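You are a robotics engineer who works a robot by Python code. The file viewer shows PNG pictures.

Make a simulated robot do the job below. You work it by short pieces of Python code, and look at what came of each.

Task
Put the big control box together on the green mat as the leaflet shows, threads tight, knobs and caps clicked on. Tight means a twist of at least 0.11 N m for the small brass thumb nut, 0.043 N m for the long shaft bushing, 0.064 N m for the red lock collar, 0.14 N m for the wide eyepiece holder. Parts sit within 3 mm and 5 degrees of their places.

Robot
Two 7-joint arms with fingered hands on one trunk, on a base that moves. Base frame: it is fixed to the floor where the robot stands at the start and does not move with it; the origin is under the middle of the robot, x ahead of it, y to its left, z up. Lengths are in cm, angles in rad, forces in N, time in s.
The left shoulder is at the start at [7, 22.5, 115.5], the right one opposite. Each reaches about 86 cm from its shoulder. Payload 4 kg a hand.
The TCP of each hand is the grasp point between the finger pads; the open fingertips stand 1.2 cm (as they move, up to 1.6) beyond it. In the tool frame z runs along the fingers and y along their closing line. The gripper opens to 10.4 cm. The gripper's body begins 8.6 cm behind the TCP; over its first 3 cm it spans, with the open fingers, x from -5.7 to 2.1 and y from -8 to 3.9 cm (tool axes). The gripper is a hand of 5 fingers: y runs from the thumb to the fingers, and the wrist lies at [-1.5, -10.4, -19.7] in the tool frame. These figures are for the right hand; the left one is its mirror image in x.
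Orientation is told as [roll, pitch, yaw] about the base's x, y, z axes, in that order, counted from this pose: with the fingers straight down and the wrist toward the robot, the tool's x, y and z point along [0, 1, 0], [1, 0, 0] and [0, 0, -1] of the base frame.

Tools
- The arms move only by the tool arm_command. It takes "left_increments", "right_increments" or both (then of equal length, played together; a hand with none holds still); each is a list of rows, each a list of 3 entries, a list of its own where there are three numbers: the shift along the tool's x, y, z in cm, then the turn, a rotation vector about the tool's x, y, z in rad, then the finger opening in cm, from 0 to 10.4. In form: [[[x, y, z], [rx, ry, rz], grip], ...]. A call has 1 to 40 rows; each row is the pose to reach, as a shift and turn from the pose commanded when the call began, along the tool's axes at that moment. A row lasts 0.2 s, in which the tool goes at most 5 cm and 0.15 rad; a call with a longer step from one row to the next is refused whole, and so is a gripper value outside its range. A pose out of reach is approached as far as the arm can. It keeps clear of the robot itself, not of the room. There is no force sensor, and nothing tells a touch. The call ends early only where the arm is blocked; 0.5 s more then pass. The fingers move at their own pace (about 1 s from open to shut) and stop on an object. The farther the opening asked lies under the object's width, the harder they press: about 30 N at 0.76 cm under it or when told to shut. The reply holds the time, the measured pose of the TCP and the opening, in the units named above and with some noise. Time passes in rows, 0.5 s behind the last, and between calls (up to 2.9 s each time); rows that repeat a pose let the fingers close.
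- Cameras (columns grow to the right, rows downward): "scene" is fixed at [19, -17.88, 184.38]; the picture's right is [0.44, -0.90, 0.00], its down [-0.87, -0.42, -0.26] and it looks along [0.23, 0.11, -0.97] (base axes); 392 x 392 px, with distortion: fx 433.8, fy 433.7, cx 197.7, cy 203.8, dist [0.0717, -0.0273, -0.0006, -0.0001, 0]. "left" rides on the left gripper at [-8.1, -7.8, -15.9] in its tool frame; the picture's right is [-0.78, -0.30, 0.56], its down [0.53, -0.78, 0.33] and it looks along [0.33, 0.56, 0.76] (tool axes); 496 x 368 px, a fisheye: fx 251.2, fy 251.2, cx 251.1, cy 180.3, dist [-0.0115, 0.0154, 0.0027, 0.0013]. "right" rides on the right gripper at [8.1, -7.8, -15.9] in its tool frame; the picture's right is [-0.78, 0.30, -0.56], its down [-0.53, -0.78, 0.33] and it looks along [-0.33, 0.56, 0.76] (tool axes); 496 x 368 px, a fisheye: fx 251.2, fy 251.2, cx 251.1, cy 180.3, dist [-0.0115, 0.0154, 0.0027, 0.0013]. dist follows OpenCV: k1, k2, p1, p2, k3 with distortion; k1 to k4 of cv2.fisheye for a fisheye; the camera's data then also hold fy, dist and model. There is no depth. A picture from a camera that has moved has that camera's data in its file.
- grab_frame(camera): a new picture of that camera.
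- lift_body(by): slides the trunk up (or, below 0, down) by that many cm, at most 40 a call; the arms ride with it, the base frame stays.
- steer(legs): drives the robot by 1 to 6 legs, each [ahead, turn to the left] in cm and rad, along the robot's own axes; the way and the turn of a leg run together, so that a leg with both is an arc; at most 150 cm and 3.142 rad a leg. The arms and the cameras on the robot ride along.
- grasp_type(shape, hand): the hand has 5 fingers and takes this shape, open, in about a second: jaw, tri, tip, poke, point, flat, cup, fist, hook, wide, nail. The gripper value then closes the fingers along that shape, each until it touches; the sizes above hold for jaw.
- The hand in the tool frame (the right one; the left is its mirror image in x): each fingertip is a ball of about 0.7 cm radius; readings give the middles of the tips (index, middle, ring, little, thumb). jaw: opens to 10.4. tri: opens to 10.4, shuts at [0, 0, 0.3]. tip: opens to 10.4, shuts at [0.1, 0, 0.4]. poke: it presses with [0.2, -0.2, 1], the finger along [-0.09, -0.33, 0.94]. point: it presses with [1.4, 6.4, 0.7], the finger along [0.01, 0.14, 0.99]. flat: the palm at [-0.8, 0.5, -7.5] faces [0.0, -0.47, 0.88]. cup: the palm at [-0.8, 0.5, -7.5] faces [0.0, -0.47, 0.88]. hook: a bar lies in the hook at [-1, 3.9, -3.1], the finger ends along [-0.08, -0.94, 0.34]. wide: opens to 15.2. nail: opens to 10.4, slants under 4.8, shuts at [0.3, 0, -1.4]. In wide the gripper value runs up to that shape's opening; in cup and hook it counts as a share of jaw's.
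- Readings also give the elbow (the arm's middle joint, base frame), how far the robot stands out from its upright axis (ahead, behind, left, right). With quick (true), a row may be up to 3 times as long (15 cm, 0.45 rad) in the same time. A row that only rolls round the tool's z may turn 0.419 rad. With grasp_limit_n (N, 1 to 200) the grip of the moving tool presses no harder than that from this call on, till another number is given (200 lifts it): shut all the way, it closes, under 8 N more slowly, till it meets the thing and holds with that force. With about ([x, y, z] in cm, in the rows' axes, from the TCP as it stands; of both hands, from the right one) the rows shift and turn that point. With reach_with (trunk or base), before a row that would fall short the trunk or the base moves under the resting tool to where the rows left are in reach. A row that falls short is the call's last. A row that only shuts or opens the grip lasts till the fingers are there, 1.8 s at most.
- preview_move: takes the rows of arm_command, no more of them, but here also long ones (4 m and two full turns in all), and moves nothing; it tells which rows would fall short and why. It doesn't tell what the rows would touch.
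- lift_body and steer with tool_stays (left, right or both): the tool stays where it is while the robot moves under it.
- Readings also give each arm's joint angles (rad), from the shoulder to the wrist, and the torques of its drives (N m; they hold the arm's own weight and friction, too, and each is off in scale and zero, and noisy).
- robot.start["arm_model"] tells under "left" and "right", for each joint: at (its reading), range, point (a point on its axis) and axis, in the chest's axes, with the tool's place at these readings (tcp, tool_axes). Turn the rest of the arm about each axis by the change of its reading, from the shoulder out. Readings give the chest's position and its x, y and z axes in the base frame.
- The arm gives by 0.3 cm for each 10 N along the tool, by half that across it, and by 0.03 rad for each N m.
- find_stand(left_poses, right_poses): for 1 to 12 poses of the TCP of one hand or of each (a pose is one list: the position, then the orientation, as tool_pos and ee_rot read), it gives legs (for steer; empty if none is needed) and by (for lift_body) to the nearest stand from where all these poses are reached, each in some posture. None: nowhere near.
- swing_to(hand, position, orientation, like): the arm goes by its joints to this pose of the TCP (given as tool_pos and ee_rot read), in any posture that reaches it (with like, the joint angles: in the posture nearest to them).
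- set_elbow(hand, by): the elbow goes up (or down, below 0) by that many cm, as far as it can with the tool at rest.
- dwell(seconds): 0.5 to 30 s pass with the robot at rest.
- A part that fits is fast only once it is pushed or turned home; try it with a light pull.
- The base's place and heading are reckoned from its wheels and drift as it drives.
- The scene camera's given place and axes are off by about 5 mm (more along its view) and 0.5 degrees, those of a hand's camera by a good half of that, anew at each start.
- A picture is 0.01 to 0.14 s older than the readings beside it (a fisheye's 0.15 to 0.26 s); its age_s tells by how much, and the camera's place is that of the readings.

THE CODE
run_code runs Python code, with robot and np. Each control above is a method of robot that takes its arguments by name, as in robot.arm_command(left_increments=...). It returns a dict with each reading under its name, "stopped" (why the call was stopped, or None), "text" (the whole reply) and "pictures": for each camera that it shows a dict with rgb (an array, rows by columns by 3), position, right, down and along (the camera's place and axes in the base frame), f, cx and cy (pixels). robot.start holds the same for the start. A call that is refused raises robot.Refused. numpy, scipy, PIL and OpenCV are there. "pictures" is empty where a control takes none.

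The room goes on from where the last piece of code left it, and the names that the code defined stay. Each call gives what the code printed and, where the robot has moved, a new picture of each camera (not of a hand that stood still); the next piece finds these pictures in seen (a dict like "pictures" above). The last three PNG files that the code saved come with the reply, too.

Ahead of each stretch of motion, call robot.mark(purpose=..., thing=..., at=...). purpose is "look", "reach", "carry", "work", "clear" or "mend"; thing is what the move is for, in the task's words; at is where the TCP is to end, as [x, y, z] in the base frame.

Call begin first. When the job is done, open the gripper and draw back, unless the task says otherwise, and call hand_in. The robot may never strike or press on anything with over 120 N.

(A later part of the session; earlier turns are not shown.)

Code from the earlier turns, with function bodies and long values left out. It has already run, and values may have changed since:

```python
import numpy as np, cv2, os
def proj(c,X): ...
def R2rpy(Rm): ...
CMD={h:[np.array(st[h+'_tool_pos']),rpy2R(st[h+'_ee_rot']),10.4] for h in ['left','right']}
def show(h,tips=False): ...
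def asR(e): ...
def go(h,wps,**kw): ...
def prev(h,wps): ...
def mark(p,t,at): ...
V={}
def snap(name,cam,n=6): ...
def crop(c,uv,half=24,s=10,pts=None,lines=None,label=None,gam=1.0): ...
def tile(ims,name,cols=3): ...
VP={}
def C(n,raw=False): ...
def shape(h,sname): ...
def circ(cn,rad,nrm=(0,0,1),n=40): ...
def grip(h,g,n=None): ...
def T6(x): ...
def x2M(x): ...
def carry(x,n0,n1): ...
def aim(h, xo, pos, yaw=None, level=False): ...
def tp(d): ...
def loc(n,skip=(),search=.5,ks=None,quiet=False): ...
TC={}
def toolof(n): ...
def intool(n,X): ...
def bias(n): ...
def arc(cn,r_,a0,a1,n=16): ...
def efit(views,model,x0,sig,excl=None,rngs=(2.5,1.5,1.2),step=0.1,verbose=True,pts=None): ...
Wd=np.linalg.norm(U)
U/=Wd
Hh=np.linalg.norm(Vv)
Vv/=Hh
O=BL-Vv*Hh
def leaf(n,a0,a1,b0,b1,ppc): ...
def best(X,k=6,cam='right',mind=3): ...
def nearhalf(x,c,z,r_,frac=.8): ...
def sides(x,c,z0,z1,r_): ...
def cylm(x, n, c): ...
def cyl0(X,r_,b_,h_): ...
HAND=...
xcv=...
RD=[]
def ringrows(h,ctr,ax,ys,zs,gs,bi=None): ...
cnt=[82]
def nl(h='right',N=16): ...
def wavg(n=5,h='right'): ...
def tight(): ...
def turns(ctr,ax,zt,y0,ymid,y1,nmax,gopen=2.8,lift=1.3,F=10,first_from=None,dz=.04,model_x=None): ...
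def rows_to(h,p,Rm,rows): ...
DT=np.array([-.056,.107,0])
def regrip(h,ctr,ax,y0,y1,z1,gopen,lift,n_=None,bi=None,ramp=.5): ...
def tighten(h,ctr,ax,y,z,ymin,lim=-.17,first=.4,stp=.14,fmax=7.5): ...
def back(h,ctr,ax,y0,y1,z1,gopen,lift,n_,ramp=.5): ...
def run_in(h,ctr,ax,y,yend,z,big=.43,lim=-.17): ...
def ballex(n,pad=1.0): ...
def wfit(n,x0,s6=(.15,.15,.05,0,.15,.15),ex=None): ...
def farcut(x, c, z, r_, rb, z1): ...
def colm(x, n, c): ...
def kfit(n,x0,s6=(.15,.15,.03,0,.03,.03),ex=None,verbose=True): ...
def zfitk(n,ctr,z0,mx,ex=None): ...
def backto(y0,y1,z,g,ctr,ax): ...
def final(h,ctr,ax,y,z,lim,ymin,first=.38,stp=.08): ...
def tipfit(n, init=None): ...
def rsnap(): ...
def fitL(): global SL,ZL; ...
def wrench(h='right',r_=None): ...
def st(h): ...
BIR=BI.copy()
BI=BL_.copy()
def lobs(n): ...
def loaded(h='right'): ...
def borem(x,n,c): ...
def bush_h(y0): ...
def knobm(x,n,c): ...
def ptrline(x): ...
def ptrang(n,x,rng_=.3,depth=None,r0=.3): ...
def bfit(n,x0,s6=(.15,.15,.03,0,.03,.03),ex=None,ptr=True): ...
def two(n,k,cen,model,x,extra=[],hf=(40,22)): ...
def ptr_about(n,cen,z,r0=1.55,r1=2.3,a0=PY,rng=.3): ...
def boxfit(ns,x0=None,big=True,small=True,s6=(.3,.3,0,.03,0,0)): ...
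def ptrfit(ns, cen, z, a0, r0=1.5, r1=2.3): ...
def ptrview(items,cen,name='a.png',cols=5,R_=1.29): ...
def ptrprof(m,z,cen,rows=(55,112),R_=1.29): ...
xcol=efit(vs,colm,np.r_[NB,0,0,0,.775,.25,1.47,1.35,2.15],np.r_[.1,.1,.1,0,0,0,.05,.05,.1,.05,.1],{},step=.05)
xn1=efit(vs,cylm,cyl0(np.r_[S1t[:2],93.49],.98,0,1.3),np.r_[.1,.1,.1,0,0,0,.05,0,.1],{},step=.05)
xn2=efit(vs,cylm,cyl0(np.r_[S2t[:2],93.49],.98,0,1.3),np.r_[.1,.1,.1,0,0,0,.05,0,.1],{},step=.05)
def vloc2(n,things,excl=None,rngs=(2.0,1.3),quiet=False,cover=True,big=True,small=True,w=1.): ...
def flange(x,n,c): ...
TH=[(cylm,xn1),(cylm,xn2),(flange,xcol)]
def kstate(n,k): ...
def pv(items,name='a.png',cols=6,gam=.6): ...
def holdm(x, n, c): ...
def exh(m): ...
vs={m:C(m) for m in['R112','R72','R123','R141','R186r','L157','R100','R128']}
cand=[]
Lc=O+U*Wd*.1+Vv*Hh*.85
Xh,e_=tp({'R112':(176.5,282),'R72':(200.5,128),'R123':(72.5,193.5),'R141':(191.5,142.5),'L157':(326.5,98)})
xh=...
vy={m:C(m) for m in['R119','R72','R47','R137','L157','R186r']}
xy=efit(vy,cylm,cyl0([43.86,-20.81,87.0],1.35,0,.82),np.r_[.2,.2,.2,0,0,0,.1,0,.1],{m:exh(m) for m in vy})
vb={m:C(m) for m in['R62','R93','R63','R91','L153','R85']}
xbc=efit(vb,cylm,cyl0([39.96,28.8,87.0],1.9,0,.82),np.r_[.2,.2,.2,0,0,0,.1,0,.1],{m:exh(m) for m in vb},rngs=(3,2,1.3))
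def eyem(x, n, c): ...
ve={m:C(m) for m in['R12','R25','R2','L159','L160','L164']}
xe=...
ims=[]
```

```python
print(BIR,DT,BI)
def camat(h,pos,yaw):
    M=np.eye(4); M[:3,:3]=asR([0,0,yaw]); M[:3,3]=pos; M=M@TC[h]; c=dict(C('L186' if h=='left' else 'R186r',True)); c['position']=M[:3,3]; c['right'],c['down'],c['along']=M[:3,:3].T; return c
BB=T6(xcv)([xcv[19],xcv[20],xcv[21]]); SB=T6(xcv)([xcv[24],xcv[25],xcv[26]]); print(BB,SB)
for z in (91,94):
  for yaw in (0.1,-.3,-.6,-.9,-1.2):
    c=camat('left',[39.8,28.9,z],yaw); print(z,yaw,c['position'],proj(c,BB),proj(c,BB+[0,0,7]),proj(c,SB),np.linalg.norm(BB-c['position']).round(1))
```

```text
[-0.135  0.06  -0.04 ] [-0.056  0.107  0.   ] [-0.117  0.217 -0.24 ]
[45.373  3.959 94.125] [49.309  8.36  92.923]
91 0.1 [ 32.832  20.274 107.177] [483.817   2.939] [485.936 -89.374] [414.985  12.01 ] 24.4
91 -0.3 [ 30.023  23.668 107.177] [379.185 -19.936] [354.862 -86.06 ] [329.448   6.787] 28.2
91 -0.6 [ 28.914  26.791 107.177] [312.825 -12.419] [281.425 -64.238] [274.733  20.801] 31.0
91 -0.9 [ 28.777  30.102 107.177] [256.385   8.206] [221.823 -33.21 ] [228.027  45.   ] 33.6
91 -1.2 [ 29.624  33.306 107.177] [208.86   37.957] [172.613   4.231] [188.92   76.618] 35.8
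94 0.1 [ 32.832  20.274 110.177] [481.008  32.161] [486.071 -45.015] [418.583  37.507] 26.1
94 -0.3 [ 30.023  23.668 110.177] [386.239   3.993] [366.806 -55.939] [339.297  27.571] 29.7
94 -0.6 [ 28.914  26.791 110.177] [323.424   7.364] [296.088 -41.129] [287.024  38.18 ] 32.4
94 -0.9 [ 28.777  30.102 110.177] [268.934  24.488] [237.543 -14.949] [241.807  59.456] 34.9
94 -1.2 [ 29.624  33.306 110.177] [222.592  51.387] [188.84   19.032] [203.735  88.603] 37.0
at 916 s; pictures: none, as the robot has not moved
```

```python
for pos in ([42,27,99],[44,26,99],[46,25,98],[42,25,101]):
  for yaw in (-.9,-1.2,-1.5):
    c=camat('left',pos,yaw); print(pos,yaw,c['position'],proj(c,BB),proj(c,BB+[0,0,7]),proj(c,SB),proj(c,xbc[:3]),np.linalg.norm(BB-c['position']).round(1))
print(HAND)
for r_ in RD:
    if 'right_ee_rot' in r_ and abs(r_['right_tool_pos'][0]-44.8)<.6 and abs(r_['right_tool_pos'][1]+1.9)<.6 and r_['right_tool_pos'][2]<96 and r_['time_s']>600: print(r_['time_s'],r_['right_tool_pos'],r_['right_ee_rot'][2],r_['right_joint angles'],r_['right_elbow'] if 'right_elbow' in r_ else '')
```

```text
[42, 27, 99] -0.9 [ 30.977  28.202 115.177] [298.713  55.514] [272.304  17.43 ] [271.774  89.297] [325.456 263.726] 35.2
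[42, 27, 99] -1.2 [ 31.824  31.406 115.177] [255.185  74.476] [225.162  42.642] [236.902 111.186] [330.715 258.298] 37.1
[42, 27, 99] -1.5 [ 33.581  34.216 115.177] [218.338 101.604] [185.768  75.181] [208.206 139.521] [334.243 251.505] 38.7
[44, 26, 99] -0.9 [ 32.977  27.202 115.177] [311.303  58.18 ] [285.583  17.801] [282.993  93.221] [339.711 275.825] 33.7
[44, 26, 99] -1.2 [ 33.824  30.406 115.177] [267.354  73.614] [237.512  39.7  ] [248.333 111.667] [348.234 265.066] 35.7
[44, 26, 99] -1.5 [ 35.581  33.216 115.177] [229.697  97.76 ] [197.041  69.497] [219.349 136.881] [353.23  252.174] 37.4
[46, 25, 98] -0.9 [ 34.977  26.202 114.177] [321.985  55.833] [296.046  11.592] [291.695  92.999] [352.672 288.786] 31.7
[46, 25, 98] -1.2 [ 35.824  29.406 114.177] [276.829  68.144] [246.26  30.97] [256.688 108.267] [365.084 271.904] 33.8
[46, 25, 98] -1.5 [ 37.581  32.216 114.177] [237.74   89.787] [204.142  58.757] [226.916 130.696] [371.74  251.919] 35.5
[42, 25, 101] -0.9 [ 30.977  26.202 117.177] [302.807  75.521] [277.516  39.349] [275.89  109.055] [326.336 280.172] 35.1
[42, 25, 101] -1.2 [ 31.824  29.406 117.177] [262.828  92.06 ] [233.695  61.48 ] [244.632 129.009] [336.08  275.507] 36.9
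[42, 25, 101] -1.5 [ 33.581  32.216 117.177] [228.809 116.565] [196.907  91.059] [219.031 155.033] [344.222 267.895] 38.3
[[(228, 185), (240, 160), (262, 140), (305, 128), (340, 130), (440, 205), (496, 200), (496, 368), (375, 368), (368, 300), (335, 255), (280, 282), (222, 275), (222, 225), (232, 205)]]
605.5 [44.62, -1.94, 94.51] -2.288 [1.738, 0.035, -1.833, 1.358, 2.063, -1.948, -2.693] [39.74, -21.65, 120.36]
607.2 [44.63, -1.94, 94.49] -2.286 [1.737, 0.035, -1.833, 1.356, 2.063, -1.948, -2.695] [39.74, -21.65, 120.36]
614.0 [44.7, -2.03, 94.47] -0.501 [2.028, 0.147, -2.028, 2.047, 1.337, -1.489, 2.382] [36.81, -25.6, 129.32]
614.5 [44.7, -2.05, 94.46] -0.502 [2.028, 0.145, -2.026, 2.046, 1.339, -1.489, 2.382] [36.81, -25.6, 129.32]
616.0 [44.72, -2.09, 94.4] -0.5 [2.026, 0.145, -2.026, 2.046, 1.339, -1.489, 2.379] [36.81, -25.6, 129.32]
622.9 [44.56, -2.15, 94.54] -2.289 [1.733, 0.033, -1.831, 1.354, 2.059, -1.951, -2.695] [39.74, -21.77, 120.47]
624.2 [44.57, -2.14, 94.51] -2.289 [1.733, 0.033, -1.833, 1.353, 2.059, -1.951, -2.697] [39.74, -21.57, 120.19]
631.3 [44.79, -2.16, 94.55] -0.505 [2.019, 0.147, -2.021, 2.046, 1.335, -1.496, 2.386] [36.97, -25.81, 128.71]
631.8 [44.79, -2.15, 94.54] -0.509 [2.019, 0.147, -2.021, 2.044, 1.337, -1.497, 2.384] [37.21, -25.35, 129.06]
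632.5 [44.74, -1.84, 94.51] -0.506 [2.021, 0.148, -2.018, 2.042, 1.342, -1.497, 2.375] [37.09, -25.6, 128.88]
633.0 [44.76, -1.84, 94.52] -0.504 [2.021, 0.148, -2.018, 2.042, 1.342, -1.497, 2.375] [37.09, -25.6, 128.88]
633.6 [44.76, -2.12, 94.5] -0.506 [2.021, 0.152, -2.018, 2.046, 1.339, -1.496, 2.377] [36.97, -25.67, 129.26]
634.3 [44.78, -2.11, 94.5] -0.506 [2.021, 0.15, -2.018, 2.044, 1.34, -1.496, 2.375] [36.97, -25.67, 129.26]
638.7 [44.81, -1.73, 94.67] 2.305 [1.658, 0.459, -1.728, 1.581, 2.279, -1.248, -1.339] [37.31, -35.43, 117.64]
639.2 [44.81, -1.76, 94.66] 2.304 [1.658, 0.459, -1.73, 1.581, 2.279, -1.246, -1.335] [37.12, -35.07, 118.04]
642.0 [44.54, -1.9, 94.45] -2.284 [1.709, 0.038, -1.805, 1.356, 2.033, -1.965, -2.688] [39.62, -21.84, 119.77]
642.9 [44.62, -1.88, 94.53] -2.287 [1.71, 0.037, -1.805, 1.356, 2.035, -1.967, -2.684] [39.62, -21.84, 119.77]
649.7 [44.81, -1.99, 94.51] -0.502 [1.977, 0.169, -1.984, 2.044, 1.311, -1.538, 2.367] [37.61, -26.38, 127.52]
651.2 [44.78, -2.01, 94.49] -0.5 [1.977, 0.169, -1.986, 2.044, 1.311, -1.538, 2.361] [37.72, -26.01, 127.66]
658.1 [44.65, -1.82, 94.38] -2.282 [1.705, 0.037, -1.798, 1.358, 2.026, -1.969, -2.684] [39.86, -22.02, 119.75]
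659.2 [44.67, -1.84, 94.35] -2.287 [1.705, 0.038, -1.798, 1.356, 2.028, -1.969, -2.681] [39.86, -22.02, 119.75]
663.0 [45.12, -1.82, 94.29] 1.745 [1.82, 0.576, -1.939, 1.815, 2.201, -0.785, -0.819] [35.1, -39.1, 122.03]
663.5 [45.14, -1.82, 94.28] 1.741 [1.82, 0.578, -1.939, 1.817, 2.201, -0.782, -0.817] [35.22, -38.99, 122.0]
665.0 [44.77, -1.84, 94.18] 1.746 [1.822, 0.576, -1.943, 1.82, 2.199, -0.784, -0.815] [35.05, -38.95, 121.93]
666.8 [44.7, -1.86, 94.19] 2.698 [1.672, 0.328, -1.768, 1.436, 2.337, -1.473, -1.691] [38.75, -31.1, 118.13]
667.9 [44.63, -1.87, 94.37] 2.696 [1.674, 0.328, -1.77, 1.438, 2.337, -1.471, -1.688] [38.68, -31.21, 118.31]
669.2 [44.53, -1.84, 94.22] 2.322 [1.705, 0.445, -1.799, 1.576, 2.337, -1.223, -1.386] [37.48, -34.88, 119.12]
670.7 [44.71, -1.75, 94.11] 2.32 [1.703, 0.443, -1.799, 1.573, 2.335, -1.222, -1.386] [37.48, -34.88, 119.12]
671.8 [44.75, -1.76, 94.27] 2.321 [1.705, 0.443, -1.798, 1.573, 2.337, -1.222, -1.386] [37.48, -34.88, 119.12]
672.9 [44.66, -1.95, 94.39] 1.92 [1.775, 0.548, -1.888, 1.745, 2.271, -0.915, -1.019] [35.72, -38.22, 120.96]
673.5 [44.67, -1.98, 94.4] 1.844 [1.792, 0.564, -1.908, 1.777, 2.246, -0.86, -0.934] [35.61, -38.49, 121.12]
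673.9 [44.7, -1.98, 94.4] 1.766 [1.815, 0.574, -1.934, 1.81, 2.211, -0.805, -0.84] [34.83, -38.99, 121.74]
675.4 [44.82, -1.98, 94.23] 1.762 [1.819, 0.574, -1.937, 1.812, 2.206, -0.803, -0.833] [35.12, -38.69, 121.75]
675.9 [44.82, -1.97, 94.23] 1.764 [1.819, 0.574, -1.937, 1.812, 2.206, -0.803, -0.833] [35.12, -38.69, 121.75]
676.8 [44.82, -1.96, 94.22] 1.764 [1.819, 0.572, -1.937, 1.812, 2.206, -0.803, -0.834] [35.23, -38.75, 121.9]
at 916 s; pictures: none, as the robot has not moved
```

```python
h='left'; p0,R0,_=CMD[h]
PL=np.array([47,23,98.])
mark('clear','black knob',PL)
go(h,[(p0+[.3,2,1.5],[0,0,-2.05],4.8),([46.5,14,99.3],[0,0,-1.5],5.3),(PL,[0,0,-1.15],5.6)])
h='right'; BI=BIR.copy()
mark('reach','eyepiece holder',xh[:3]+[0,0,-.2])
shape(h,'tri')
yh=1.8; Rh=asR([0,0,yh]); ph=xh[:3]+[0,0,-.2]+BIR+Rh@DT
go(h,[(ph+[.5,-3,7],[0,0,1.6],7.0),(ph+[0,0,4.2],Rh,6.2,2.),(ph+[0,0,2.6],Rh,6.0,1.)])
n=nl(h,16); loc(n); print('bias',bias(n)); show(h,True)
xh1=efit({n:C(n)},holdm,xh,np.r_[.2,.2,.02,0,0,0,0,0,0,0,0],{n:HAND},rngs=(3,1.5,1.2)); print(intool(n,xh1[:3]))
def lsnap():
    k='L'+str(cnt[0])+'l'; snap(k,'left',24)
    if 'LREF' in globals(): VP[k]=VP[LREF].copy()
    return k
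k=lsnap(); loc(k); vloc2(k,TH[:2]); LREF=k
c=C(n); tile([crop(c,proj(c,xh1[:3]),70,6,lines=holdm(xh1,n,c),gam=.6),crop(C(k),proj(C(k),BB),70,6,lines=vloc2.L,gam=.8)],'a.png',2)
```

```text
left t 918.5 pos [46.92 22.93 98.05] rpy [-0.004, -0.001, -1.15] gap 5.52 | err [-0.08 -0.07  0.05] [-3  3  0] q [ 1.883  1.21  -1.881  1.977  1.965 -0.93  -0.51 ] chest [  0.04  -0.1  115.7 ] 
right t 919.4 pos [ 52.03 -26.09  99.62] rpy [-0.002, 0.0, 1.249] gap 9.46 | err [ 0.03 -0.09  0.12] [-1 -2 -1] q [ 1.986  1.093 -2.016  1.695  2.222 -1.009 -0.859] chest [  0.03   0.12 115.81] 
   tips [[0.87, 5.78, 0.27], [-0.92, 5.19, 0.55], [-2.43, -0.69, -5.63], [-3.64, -0.78, -6.19], [0.08, -5.86, 0.13]]
right t 921.7 pos [ 49.69 -13.97  91.34] rpy [-0.001, -0.001, 1.798] gap 5.78 | err [-0.04  -0.01  -0.083] [ 1 -1 -2] q [ 1.724  0.782 -1.939  1.635  2.297 -1.007 -1.243] chest [  0.03   0.06 116.07] 
R187 feats 1 view corr [-0.034 -0.025 -0.013] [ 0.592 -1.174  0.658] rms 0.04
bias [-0.132  0.274 -0.019]
right t 922.2 pos [ 49.67 -13.97  91.37] rpy [-0.001, -0.001, 1.796] gap 5.88 | err [-0.06  -0.01  -0.053] [ 1 -1 -4] q [ 1.724  0.782 -1.939  1.635  2.297 -1.007 -1.243] chest [  0.02   0.05 116.07] 
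   tips [[0.91, 3.66, 0.38], [-0.97, 3.75, 0.42], [-2.43, -0.69, -5.63], [-3.64, -0.75, -6.19], [-0.01, -3.82, 0.26]]
fit [ 49.831 -14.166  89.072   0.      0.      0.      2.235   1.594   2.      2.467   2.821] 
  sd [0.006 0.01  0.019 0.    0.    0.    0.    0.    0.    0.    0.   ] rms 0.51 n 164
[0.017 0.075 2.37 ]
L187l feats 20 view corr [ 0.008  0.029 -0.037] [-0.522 -1.277  0.695] rms 0.17
L187l vloc2 440 265 20 [ 0.029  0.036 -0.139] [-0.874 -0.642  0.376] rms 0.42
at 922 s; pictures: scene, right, left, a.png
```

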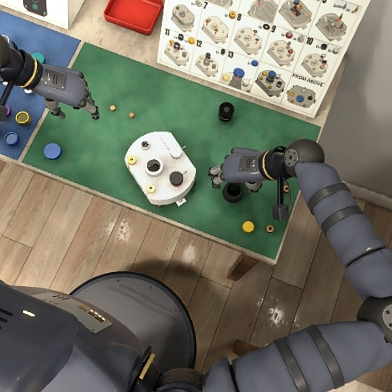

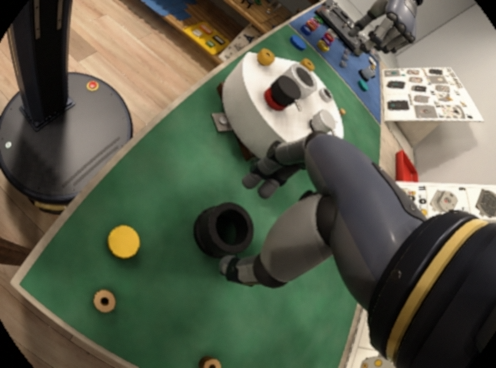

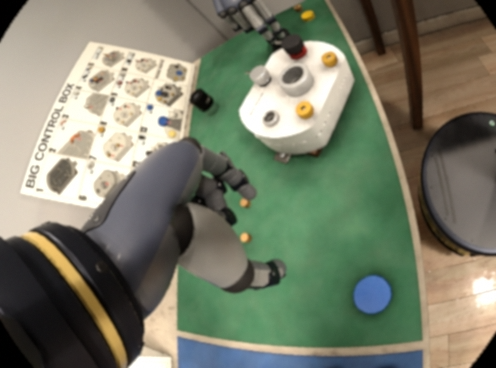

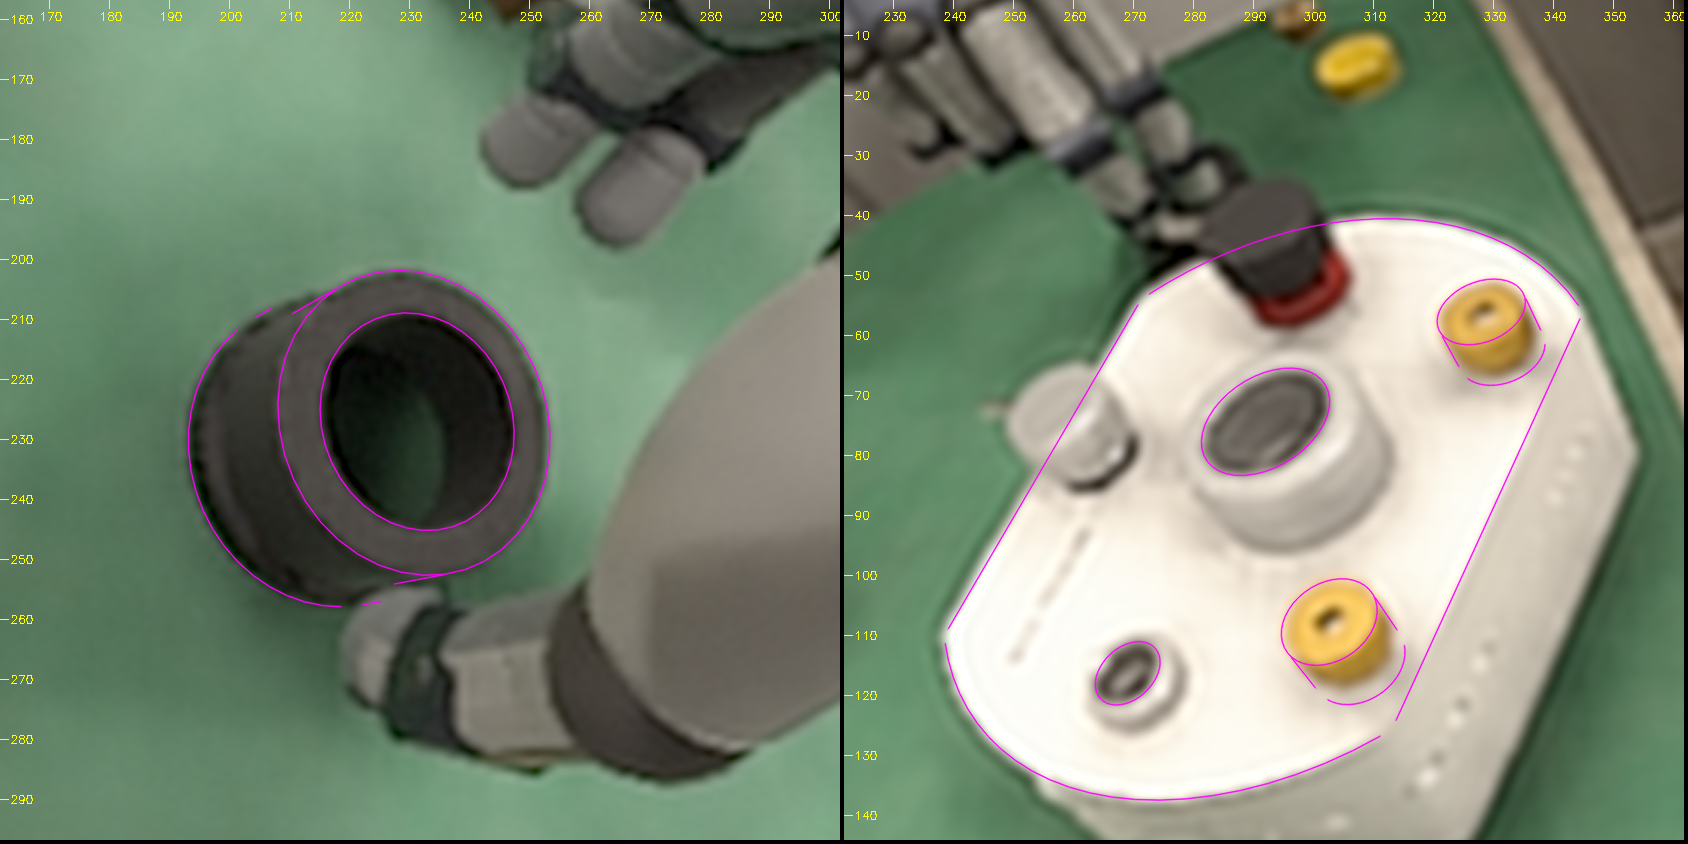

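```python
xn1[8]=0; xn2[8]=0; TH=[(cylm,xn1),(cylm,xn2),(flange,xcol)]
p0,R0,_=CMD[h]
ph=p0+R0@[0,.03,2.6]
go(h,[(ph+[0,0,.6],R0,5.8,1.),(ph,R0,5.5,.6)]); st(h)
grip(h,0.,12); st(h)
mark('carry','eyepiece holder',BB+[0,0,3.7])
go(h,[(ph+[0,0,.8],R0,None,.8),(ph+[0,0,3.5],R0,None,1.5)])
nh=nl(h,16); loc(nh); show(h,True)
xp=xh1.copy(); xp[:3]=(toolof(nh)@np.r_[.0,.05,-.23,1])[:3]
HEXR=[[(222,244),(232,238),(246,240),(256,246),(262,262),(262,285),(215,285)],[(262,190),(300,180),(300,285),(262,285)]]
xhh=efit({nh:C(nh)},holdm,xp,np.r_[.2,.2,.05,0,.04,.04,0,0,0,0,0],{nh:HEXR},rngs=(3,1.5,1.2)); print(intool(nh,xhh[:3]))
c=C(nh); tile([crop(c,proj(c,xhh[:3]),60,7,gam=.6),crop(c,proj(c,xhh[:3]),60,7,lines=holdm(xhh,nh,c),gam=.6)],'a.png',2)
```

```text
right t 923.4 pos [ 49.57 -13.99  88.8 ] rpy [-0.001, -0.001, 1.796] gap 5.28 | err [-0.154 -0.059 -0.023] [ 1 -1 -4] q [ 1.688  0.768 -1.965  1.62   2.293 -0.963 -1.278] chest [  0.06   0.09 116.  ] 
t 923.4 yaw 1.80 cmd [ 49.72 -13.93  88.82] err [-0.15 -0.06 -0.02] Ftool [-0.3  0.1  0.1] Mz 0.027 tq7 -0.04 gap 5.28 tips [ 0.95  3.32  0.48 -0.96  3.37  0.36 -0.03 -3.34  0.21]
right t 924.5 pos [ 49.58 -14.02  88.77] rpy [-0.001, -0.001, 1.796] gap 4.04 | err [-0.144 -0.089 -0.053] [ 1 -1 -4] q [ 1.686  0.77  -1.965  1.62   2.293 -0.963 -1.278] chest [  0.08   0.09 116.  ] 
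   tips [[0.89, 2.63, 0.47], [-0.87, 2.57, 0.44], [-2.39, -0.7, -5.73], [-3.61, -0.82, -6.29], [0.07, -2.77, 0.29]]
t 924.5 yaw 1.80 cmd [ 49.72 -13.93  88.82] err [-0.14 -0.09 -0.05] Ftool [ 0.   0.2 -0. ] Mz -0.006 tq7 -0.01 gap 4.04 tips [ 0.89  2.63  0.47 -0.87  2.57  0.44  0.07 -2.77  0.29]
right t 925.6 pos [ 49.59 -14.04  92.27] rpy [-0.001, -0.001, 1.796] gap 3.71 | err [-0.134 -0.109 -0.053] [ 1 -1 -4] q [ 1.738  0.787 -1.929  1.639  2.3   -1.023 -1.23 ] chest [  0.08   0.12 116.  ] 
R188 feats 1 view corr [-0.031  0.008 -0.02 ] [-0.412 -1.242  0.106] rms 0.04
right t 926.1 pos [ 49.58 -14.06  92.26] rpy [-0.001, -0.001, 1.796] gap 3.71 | err [-0.144 -0.129 -0.063] [ 1 -1 -4] q [ 1.738  0.787 -1.929  1.639  2.3   -1.023 -1.23 ] chest [  0.08   0.11 116.  ] 
   tips [[0.92, 2.49, 0.43], [-0.89, 2.57, 0.42], [-2.49, -0.44, -6.59], [-3.63, -0.53, -7.04], [0.07, -2.77, 0.29]]
fit [ 49.788 -14.185  92.571   0.      0.001  -0.027   2.235   1.594   2.      2.467   2.821] 
  sd [0.009 0.016 0.029 0.    0.004 0.004 0.    0.    0.    0.    0.   ] rms 0.5 n 208
[ 0.061  0.072 -0.268]
at 926 s; pictures: scene, right, a.png
```

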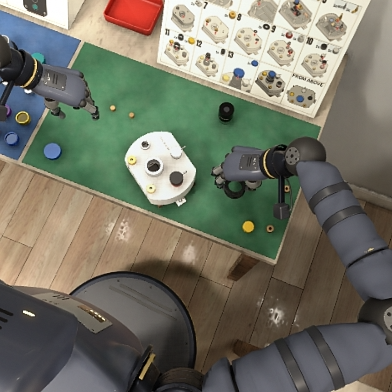

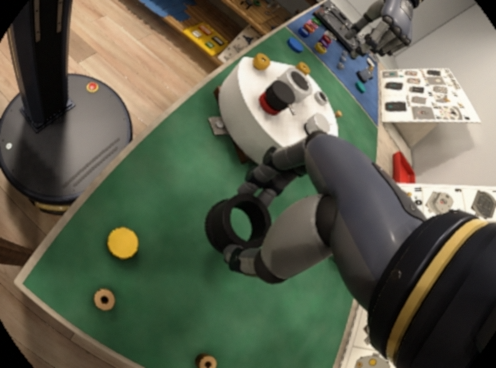

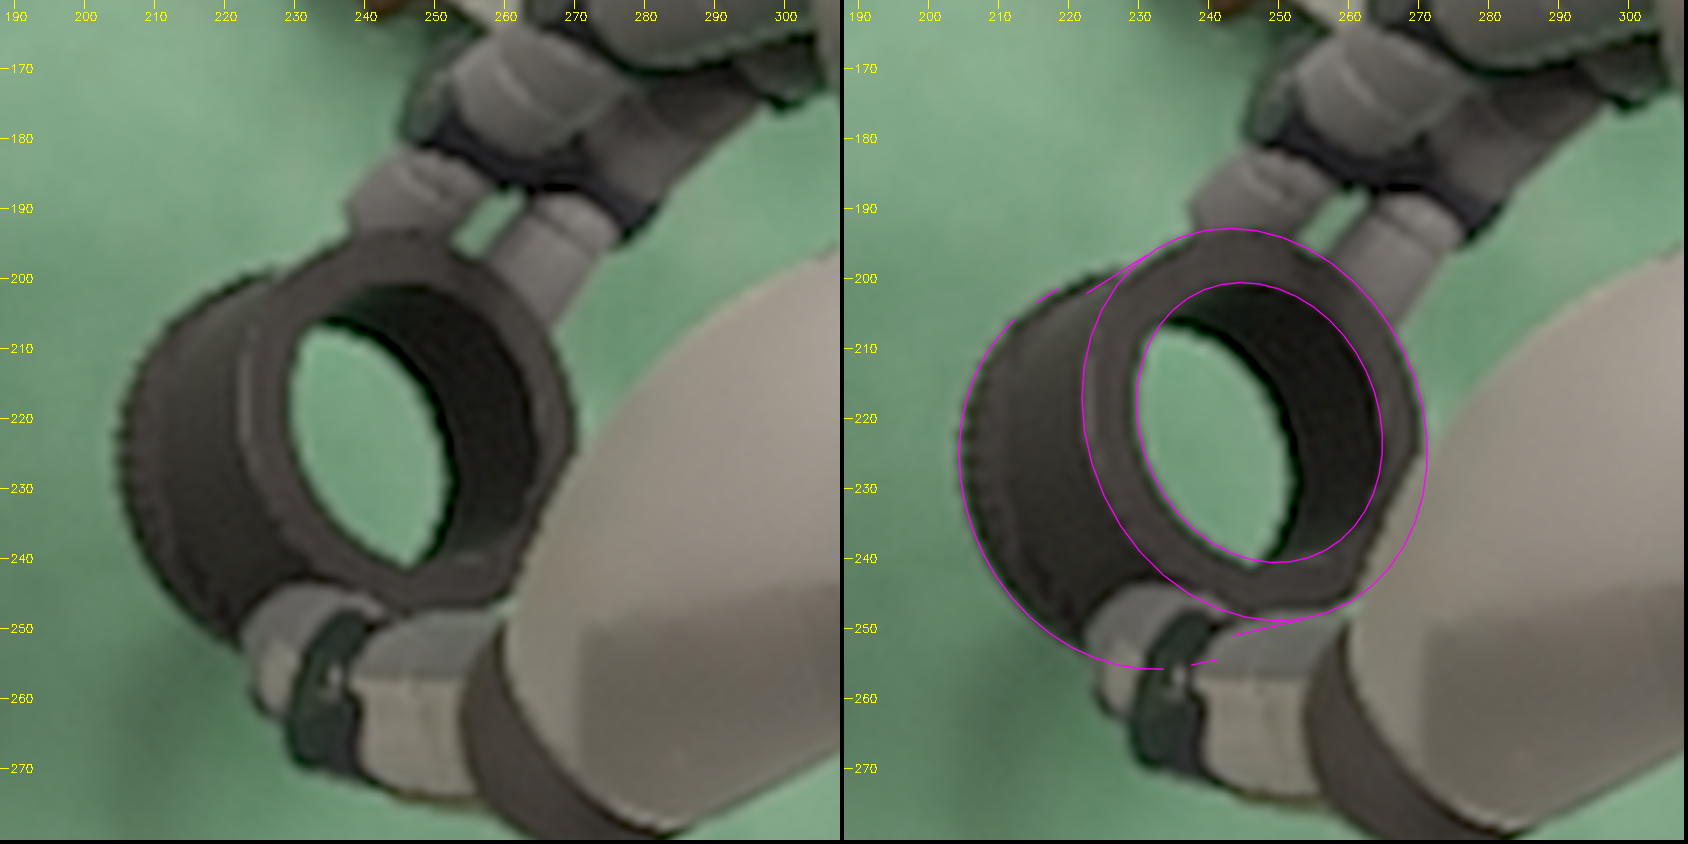

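```python
axh=np.array([.02,.06,0])-DT
Y0=3.85
pt,Rt,_=ringrows(h,BB,axh,[Y0],[97.65],[0.])[0]
wps=[([49.3,-13,97.5],[0,0,2.1],None,2.2),([47.5,-6,99.6],[0,0,2.75],None,2.2),([45.6,2.5,99.3],[0,0,3.55],None,2.2),(pt+[0,0,.6],Rt,None,1.2),(pt,Rt,None,.5)]
if prev(h,wps):
    go(h,wps)
    n=nl(h,16); loc(n)
    HEX3=[[(200,225),(205,205),(225,190),(235,170),(300,160),(300,290),(215,290),(203,250)]]
    vloc2(n,TH[:2],HEX3,big=False); print('bias',bias(n)); st(h)
    k=lsnap(); loc(k); vloc2(k,TH[:2],[[(240,0),(320,0),(320,72),(240,72)]],big=False)
    xp=carry(xhh,nh,n); print(xp[:6])
    x_=efit({n:C(n),k:C(k)},holdm,xp,np.r_[.1,.1,.1,0,.02,.02,0,0,0,0,.05],{n:HEXR},rngs=(2,1.5,1.2)); print('top',x_[:3]-BB,'bottom',T6(x_)([0,0,-x_[10]])-BB)
    bl=[(circ(BB,2.025),1),(circ(BB,1.468),1),(circ(BB-[0,0,1.99],2.025),1)]
    two(n,k,BB+[0,0,1.5],holdm,x_,bl,hf=(55,36))
```

```text
preview right every row is in reach
right t 930.3 pos [45.11  4.1  97.7 ] rpy [-0.001, -0.001, -2.434] gap 3.75 | err [-0.043  0.054  0.09 ] [ 0  1 -1] q [ 1.742 -0.138 -1.791  1.1    2.154 -2.002 -2.601] chest [  0.08   0.12 115.97] 
R189 feats 1 view corr [0.024 0.022 0.023] [-1.7    1.734  0.08 ] rms 0.08
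R189 vloc2 282 0 1 [ 0.022  0.022 -0.01 ] [-2.183  1.985 -0.754] rms 0.26
bias [-0.301  0.025 -0.035]
t 930.8 yaw -2.43 cmd [45.15  4.05 97.61] err [-0.06 -0.1   0.01] Ftool [0.3 0.2 0.3] Mz 0.011 tq7 -0.02 gap 3.75 tips [ 0.92  2.49  0.43 -0.89  2.57  0.42  0.07 -2.77  0.29]
L189l feats 21 view corr [ 0.007  0.013 -0.022] [-0.583 -1.182  0.348] rms 0.37
L189l vloc2 308 169 21 [ 0.058  0.047 -0.115] [-0.753 -1.174  0.306] rms 0.4
[45.439  3.926 97.913  2.05  -0.001 -0.028]
fit [45.425  3.924 97.893  2.05  -0.001 -0.054  2.235  1.594  2.     2.467  2.875] 
  sd [0.005 0.005 0.007 0.    0.004 0.003 0.    0.    0.    0.    0.013] rms 0.65 n 473
top [ 0.052 -0.035  3.768] bottom [-0.017  0.103  0.897]
at 931 s; pictures: scene, right, a.png
```

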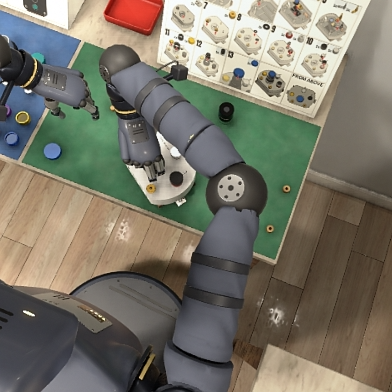

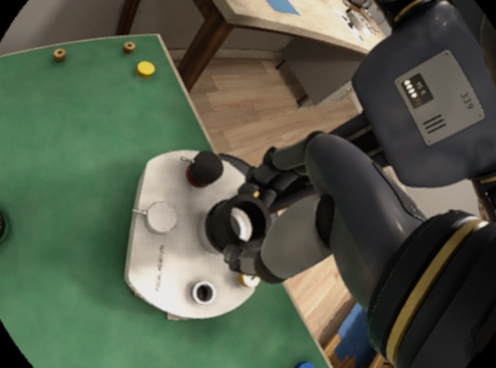

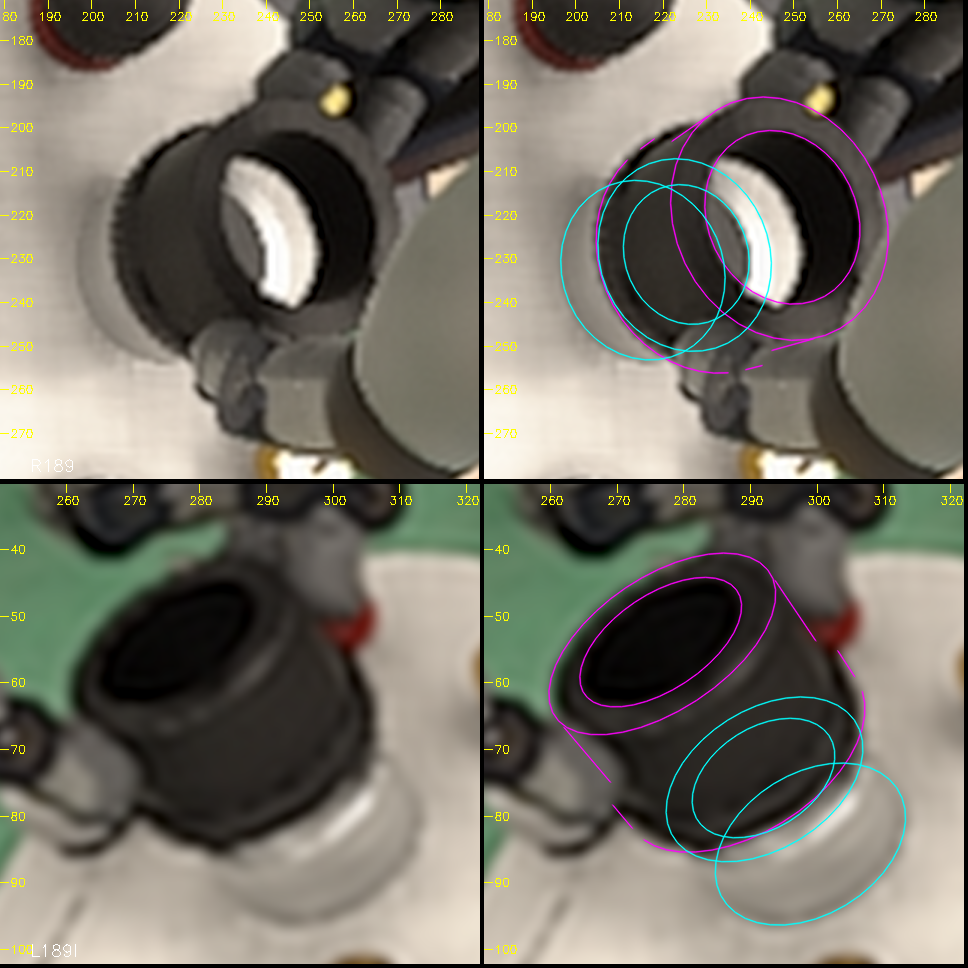

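```python
def farhalf(x,c,z,r_,half=.9):
    M=x2M(x); cp=np.linalg.solve(M,np.r_[c['position'],1])[:3]; a0=np.arctan2(cp[1],cp[0])+np.pi
    return T6(x)(arc((0,0,z),r_,a0-half,a0+half,20))
def holdm2(x,n,c): return holdm(x,n,c)+[farhalf(x,c,-x[11],x[7])]
vs2={m:C(m) for m in['R112','R72','R123','R141','R187','R100','R128']}
xh2=efit(vs2,holdm2,np.r_[xh,2.0],np.r_[.1,.1,.1,0,0,0,.1,.1,0,.1,.1,.3],{m:exh(m) for m in vs2},rngs=(3,1.5,1.2))
def tilt_tool(m,x): return np.round(toolof(m)[:3,:3].T@(x2M(x)[:3,:3]@[0,0,-1.]),3)
for m,x0,exx in(('R187',xh1,HAND),('R188',xhh,HEXR),('R189',x_,HEXR)):
    x=efit({m:C(m)},holdm2,np.r_[x0[:6],xh2[6:]],np.r_[.2,.2,.05,0,.05,.05,np.zeros(6)],{m:exx},rngs=(2,1.5,1.2),verbose=False,step=.06); print(m,x[:6],'axis in tool',tilt_tool(m,x),intool(m,x[:3]))
for m in('R72','R141','R100','R128','L157','L164','L177'):
    x=efit({m:C(m)},holdm2,xh2,np.r_[.2,.2,.05,0,.05,.05,np.zeros(6)],{m:exh(m)},rngs=(2,1.5,1.2),verbose=False,step=.06); print(m,x[:6]-xh2[:6])
x=efit({k:C(k)},holdm,np.r_[x_[:6],xh2[6:11]],np.r_[.2,.2,.05,0,.05,.05,np.zeros(5)],{k:[[(255,66),(272,70),(272,88),(255,88)],[(286,35),(305,35),(305,54),(294,54)]]},rngs=(2,1.5,1.2),verbose=False,step=.06); print(k,x[:6],tilt_tool(n,x))
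x_=efit({n:C(n),k:C(k)},lambda x,m,c:holdm2(x,m,c) if m==n else holdm(x,m,c),np.r_[x_[:6],xh2[6:]],np.r_[.1,.1,.1,0,.04,.04,np.zeros(6)],{n:HEXR,k:[[(255,66),(272,70),(272,88),(255,88)],[(286,35),(305,35),(305,54),(294,54)]]},rngs=(2,1.5,1.2),step=.06); print('top',x_[:3]-BB,'bottom',T6(x_)([0,0,-2.87])-BB,tilt_tool(n,x_))
two(n,k,BB+[0,0,2.2],holdm2,x_,bl,hf=(45,30))
```

```text
fit [ 49.828 -14.141  89.069   0.      0.      0.      2.232   1.597   2.      2.464   2.878   2.117] 
  sd [0.002 0.002 0.003 0.    0.    0.    0.002 0.002 0.    0.004 0.015 0.015] rms 0.59 n 2184
R187 [ 49.829 -14.159  89.1     0.     -0.006  -0.003] axis in tool [-0.001 -0.006  1.   ] [0.018 0.082 2.341]
R188 [ 49.789 -14.187  92.581   0.      0.01   -0.029] axis in tool [-0.028  0.003  1.   ] [ 0.061  0.07  -0.278]
R189 [45.461  3.944 97.956  2.05   0.006 -0.033] axis in tool [-0.032  0.001  1.   ] [ 0.062  0.044 -0.311]
R72 [ 0.041 -0.033  0.037  0.    -0.008  0.001]
R141 [ 0.014  0.058 -0.062  0.     0.002 -0.007]
R100 [-0.033 -0.032 -0.086  0.     0.005 -0.002]
R128 [-0.042 -0.018 -0.019  0.    -0.002  0.003]
L157 [ 0.126 -0.085 -0.183  0.     0.007  0.006]
L164 [ 0.001  0.01  -0.005  0.     0.004 -0.002]
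L177 [ 0.003  0.008 -0.018  0.     0.001 -0.002]
L189l [45.454  3.782 97.795  2.05   0.002 -0.071] [-0.067 -0.012  0.998]
fit [45.425  3.921 97.893  2.05   0.001 -0.051  2.232  1.597  2.     2.464  2.878  2.117] 
  sd [0.004 0.004 0.005 0.    0.003 0.002 0.    0.    0.    0.    0.    0.   ] rms 0.63 n 779
top [ 0.052 -0.037  3.768] bottom [-0.017  0.091  0.901] [-0.047 -0.009  0.999]
at 931 s; pictures: a.png
```

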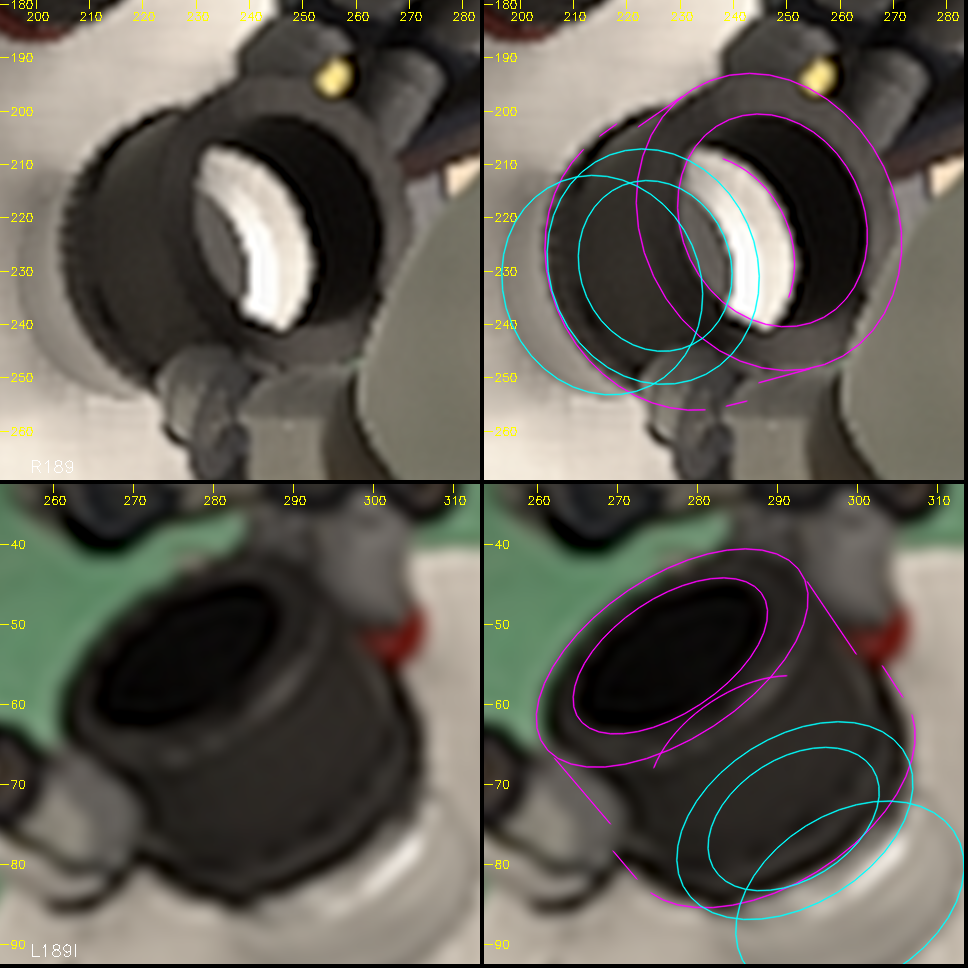

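```python
xo=x_.copy(); xo[:6]=[45.445,3.93,97.92,2.05,.003,-.036]
pt,Rt=aim(h,xo,np.r_[BB[:2],94.125+2.878+.15],None,True); print(pt-CMD[h][0],R2rpy(Rt))
xhh2,nh2=xo.copy(),n
mark('carry','eyepiece holder',pt)
go(h,[(pt+[0,0,.35],Rt,None),(pt,Rt,None,.2)])
LEX=[[(255,66),(274,70),(274,92),(255,92)],[(286,35),(307,35),(307,58),(296,58)]]
def hstate(x0,n0,lex=None):
    m=nl(h,16); VP[m]=VP[n0].copy() if n0 in VP else np.zeros(6); loc(m); vloc2(m,TH[:2],HEX3,big=False); print('bias',bias(m)); st(h)
    k=lsnap(); loc(k); vloc2(k,TH[:2],[[(240,0),(320,0),(320,100),(275,100),(240,72)]],big=False)
    xp=carry(x0,n0,m); print('carried',xp[:6],'bottom',T6(xp)([0,0,-2.878])-BB)
    x=efit({m:C(m)},holdm2,xp,np.r_[.1,.1,.05,0,.03,.03,np.zeros(6)],{m:HEXR},rngs=(2,1.5,1.2),step=.06,verbose=False); print('R: top',x[:3]-BB,'bottom',T6(x)([0,0,-2.878])-BB,x[4:6],'tool',intool(m,x[:3]))
    x=efit({m:C(m),k:C(k)},lambda x,q,c:holdm2(x,q,c) if q==m else holdm(x,q,c),x,np.r_[.1,.1,.1,0,.03,.03,np.zeros(6)],{m:HEXR,k:LEX if lex is None else lex},rngs=(2,1.5,1.2),step=.06,verbose=False); print('RL: top',x[:3]-BB,'bottom',T6(x)([0,0,-2.878])-BB,x[4:6])
    two(m,k,BB+[0,0,1.5],holdm,x,bl,hf=(48,32)); return x,m,k
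x_,n,k=hstate(xhh2,nh2)
```

```text
[-0.066  0.019 -0.776] [ 0.036 -0.005 -2.433]
right t 931.9 pos [45.12  3.97 96.78] rpy [0.035, -0.009, -2.438] gap 3.75 | err [ 0.032 -0.095 -0.054] [-2  3 -5] q [ 1.731 -0.155 -1.806  1.089  2.135 -2.004 -2.587] chest [  0.07   0.14 115.97] 
R190 feats 1 view corr [0.004 0.029 0.017] [-1.891  0.628 -0.58 ] rms 0.06
R190 vloc2 276 0 1 [ 0.012  0.05  -0.002] [-1.911  0.732 -1.415] rms 0.26
bias [-0.312  0.09   0.007]
t 932.5 yaw -2.43 cmd [45.09  4.06 96.83] err [-0.02 -0.14 -0.07] Ftool [0.3 0.3 0.3] Mz -0.031 tq7 0.01 gap 3.75 tips [ 0.92  2.49  0.43 -0.89  2.57  0.42  0.07 -2.77  0.29]
L190l feats 19 view corr [ 0.007  0.019 -0.026] [-0.855 -1.045  0.859] rms 0.27
L190l vloc2 304 171 19 [ 0.034  0.03  -0.131] [-1.247 -0.494  0.529] rms 0.38
carried [45.386  3.892 97.105  2.049  0.004 -0.002] bottom [ 0.001 -0.067  0.102]
R: top [ 0.043 -0.067  3.034] bottom [-0.009 -0.03   0.157] [ 0.01  -0.019] tool [ 0.084  0.043 -0.329]
RL: top [-0.008 -0.086  2.939] bottom [-0.072 -0.03   0.063] [ 0.011 -0.028]
at 932 s; pictures: scene, right, a.png
```

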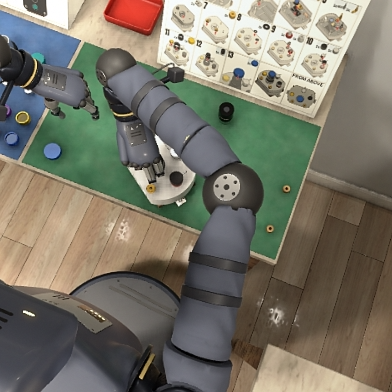

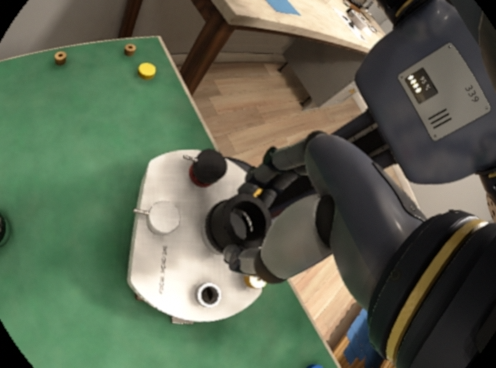

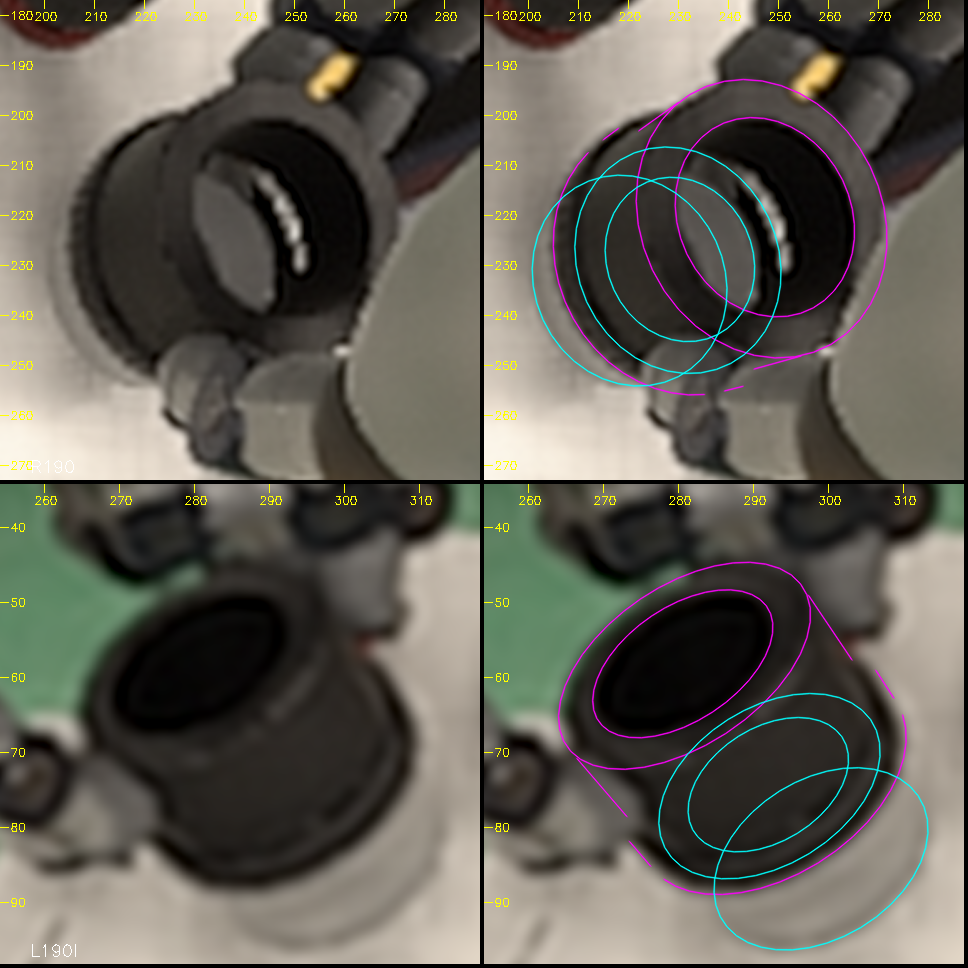

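```python
p0,R0,_=CMD[h]
mark('work','eyepiece holder',p0+[0,0,-.9])
go(h,[(p0+[.01,.04,-.45],R0,None,.12)]); st(h); wavg(2,h)
x_,n,k=hstate(xhh2,nh2)
```

```text
right t 933.6 pos [45.1   3.91 96.29] rpy [0.033, -0.013, -2.435] gap 3.75 | err [ 0.002 -0.195 -0.094] [-3  8 -2] q [ 1.723 -0.157 -1.81   1.089  2.128 -1.998 -2.587] chest [  0.06   0.13 115.97] 
t 933.6 yaw -2.43 cmd [45.1   4.1  96.38] err [ 0.   -0.19 -0.09] Ftool [ 0.7 -0.5 -1.1] Mz -0.012 tq7 0.04 gap 3.75 tips [ 0.92  2.49  0.43 -0.89  2.57  0.42  0.07 -2.77  0.29]
W [ 1.635 -0.874  2.118  0.01   0.003 -0.043] sd [0.022 0.122 0.078 0.007 0.003 0.001]
R191 feats 1 view corr [-0.011  0.029  0.01 ] [-1.691 -0.278 -0.948] rms 0.06
R191 vloc2 273 0 1 [-0.002  0.063 -0.095] [-2.834  0.075 -0.811] rms 0.25
bias [-0.31   0.043  0.048]
t 935.1 yaw -2.43 cmd [45.1   4.1  96.38] err [ 0.   -0.18 -0.1 ] Ftool [ 1.8 -0.5 -1.8] Mz -0.076 tq7 0.12 gap 3.8 tips [ 0.92  2.49  0.43 -0.89  2.57  0.42  0.   -2.85  0.37]
L191l feats 17 view corr [ 0.     0.018 -0.02 ] [-0.838 -1.041  0.68 ] rms 0.16
L191l vloc2 306 172 17 [ 0.032  0.048 -0.127] [-0.845 -0.504  0.409] rms 0.37
carried [45.394  3.98  96.613  2.05   0.002 -0.002] bottom [ 0.012  0.022 -0.39 ]
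R: top [0.008 0.022 2.487] bottom [-0.011  0.04  -0.391] [ 0.003 -0.009] tool [ 0.054  0.074 -0.274]
RL: top [0.002 0.009 2.465] bottom [-0.029  0.051 -0.412] [ 0.003 -0.018]
at 935 s; pictures: scene, right, a.png
```

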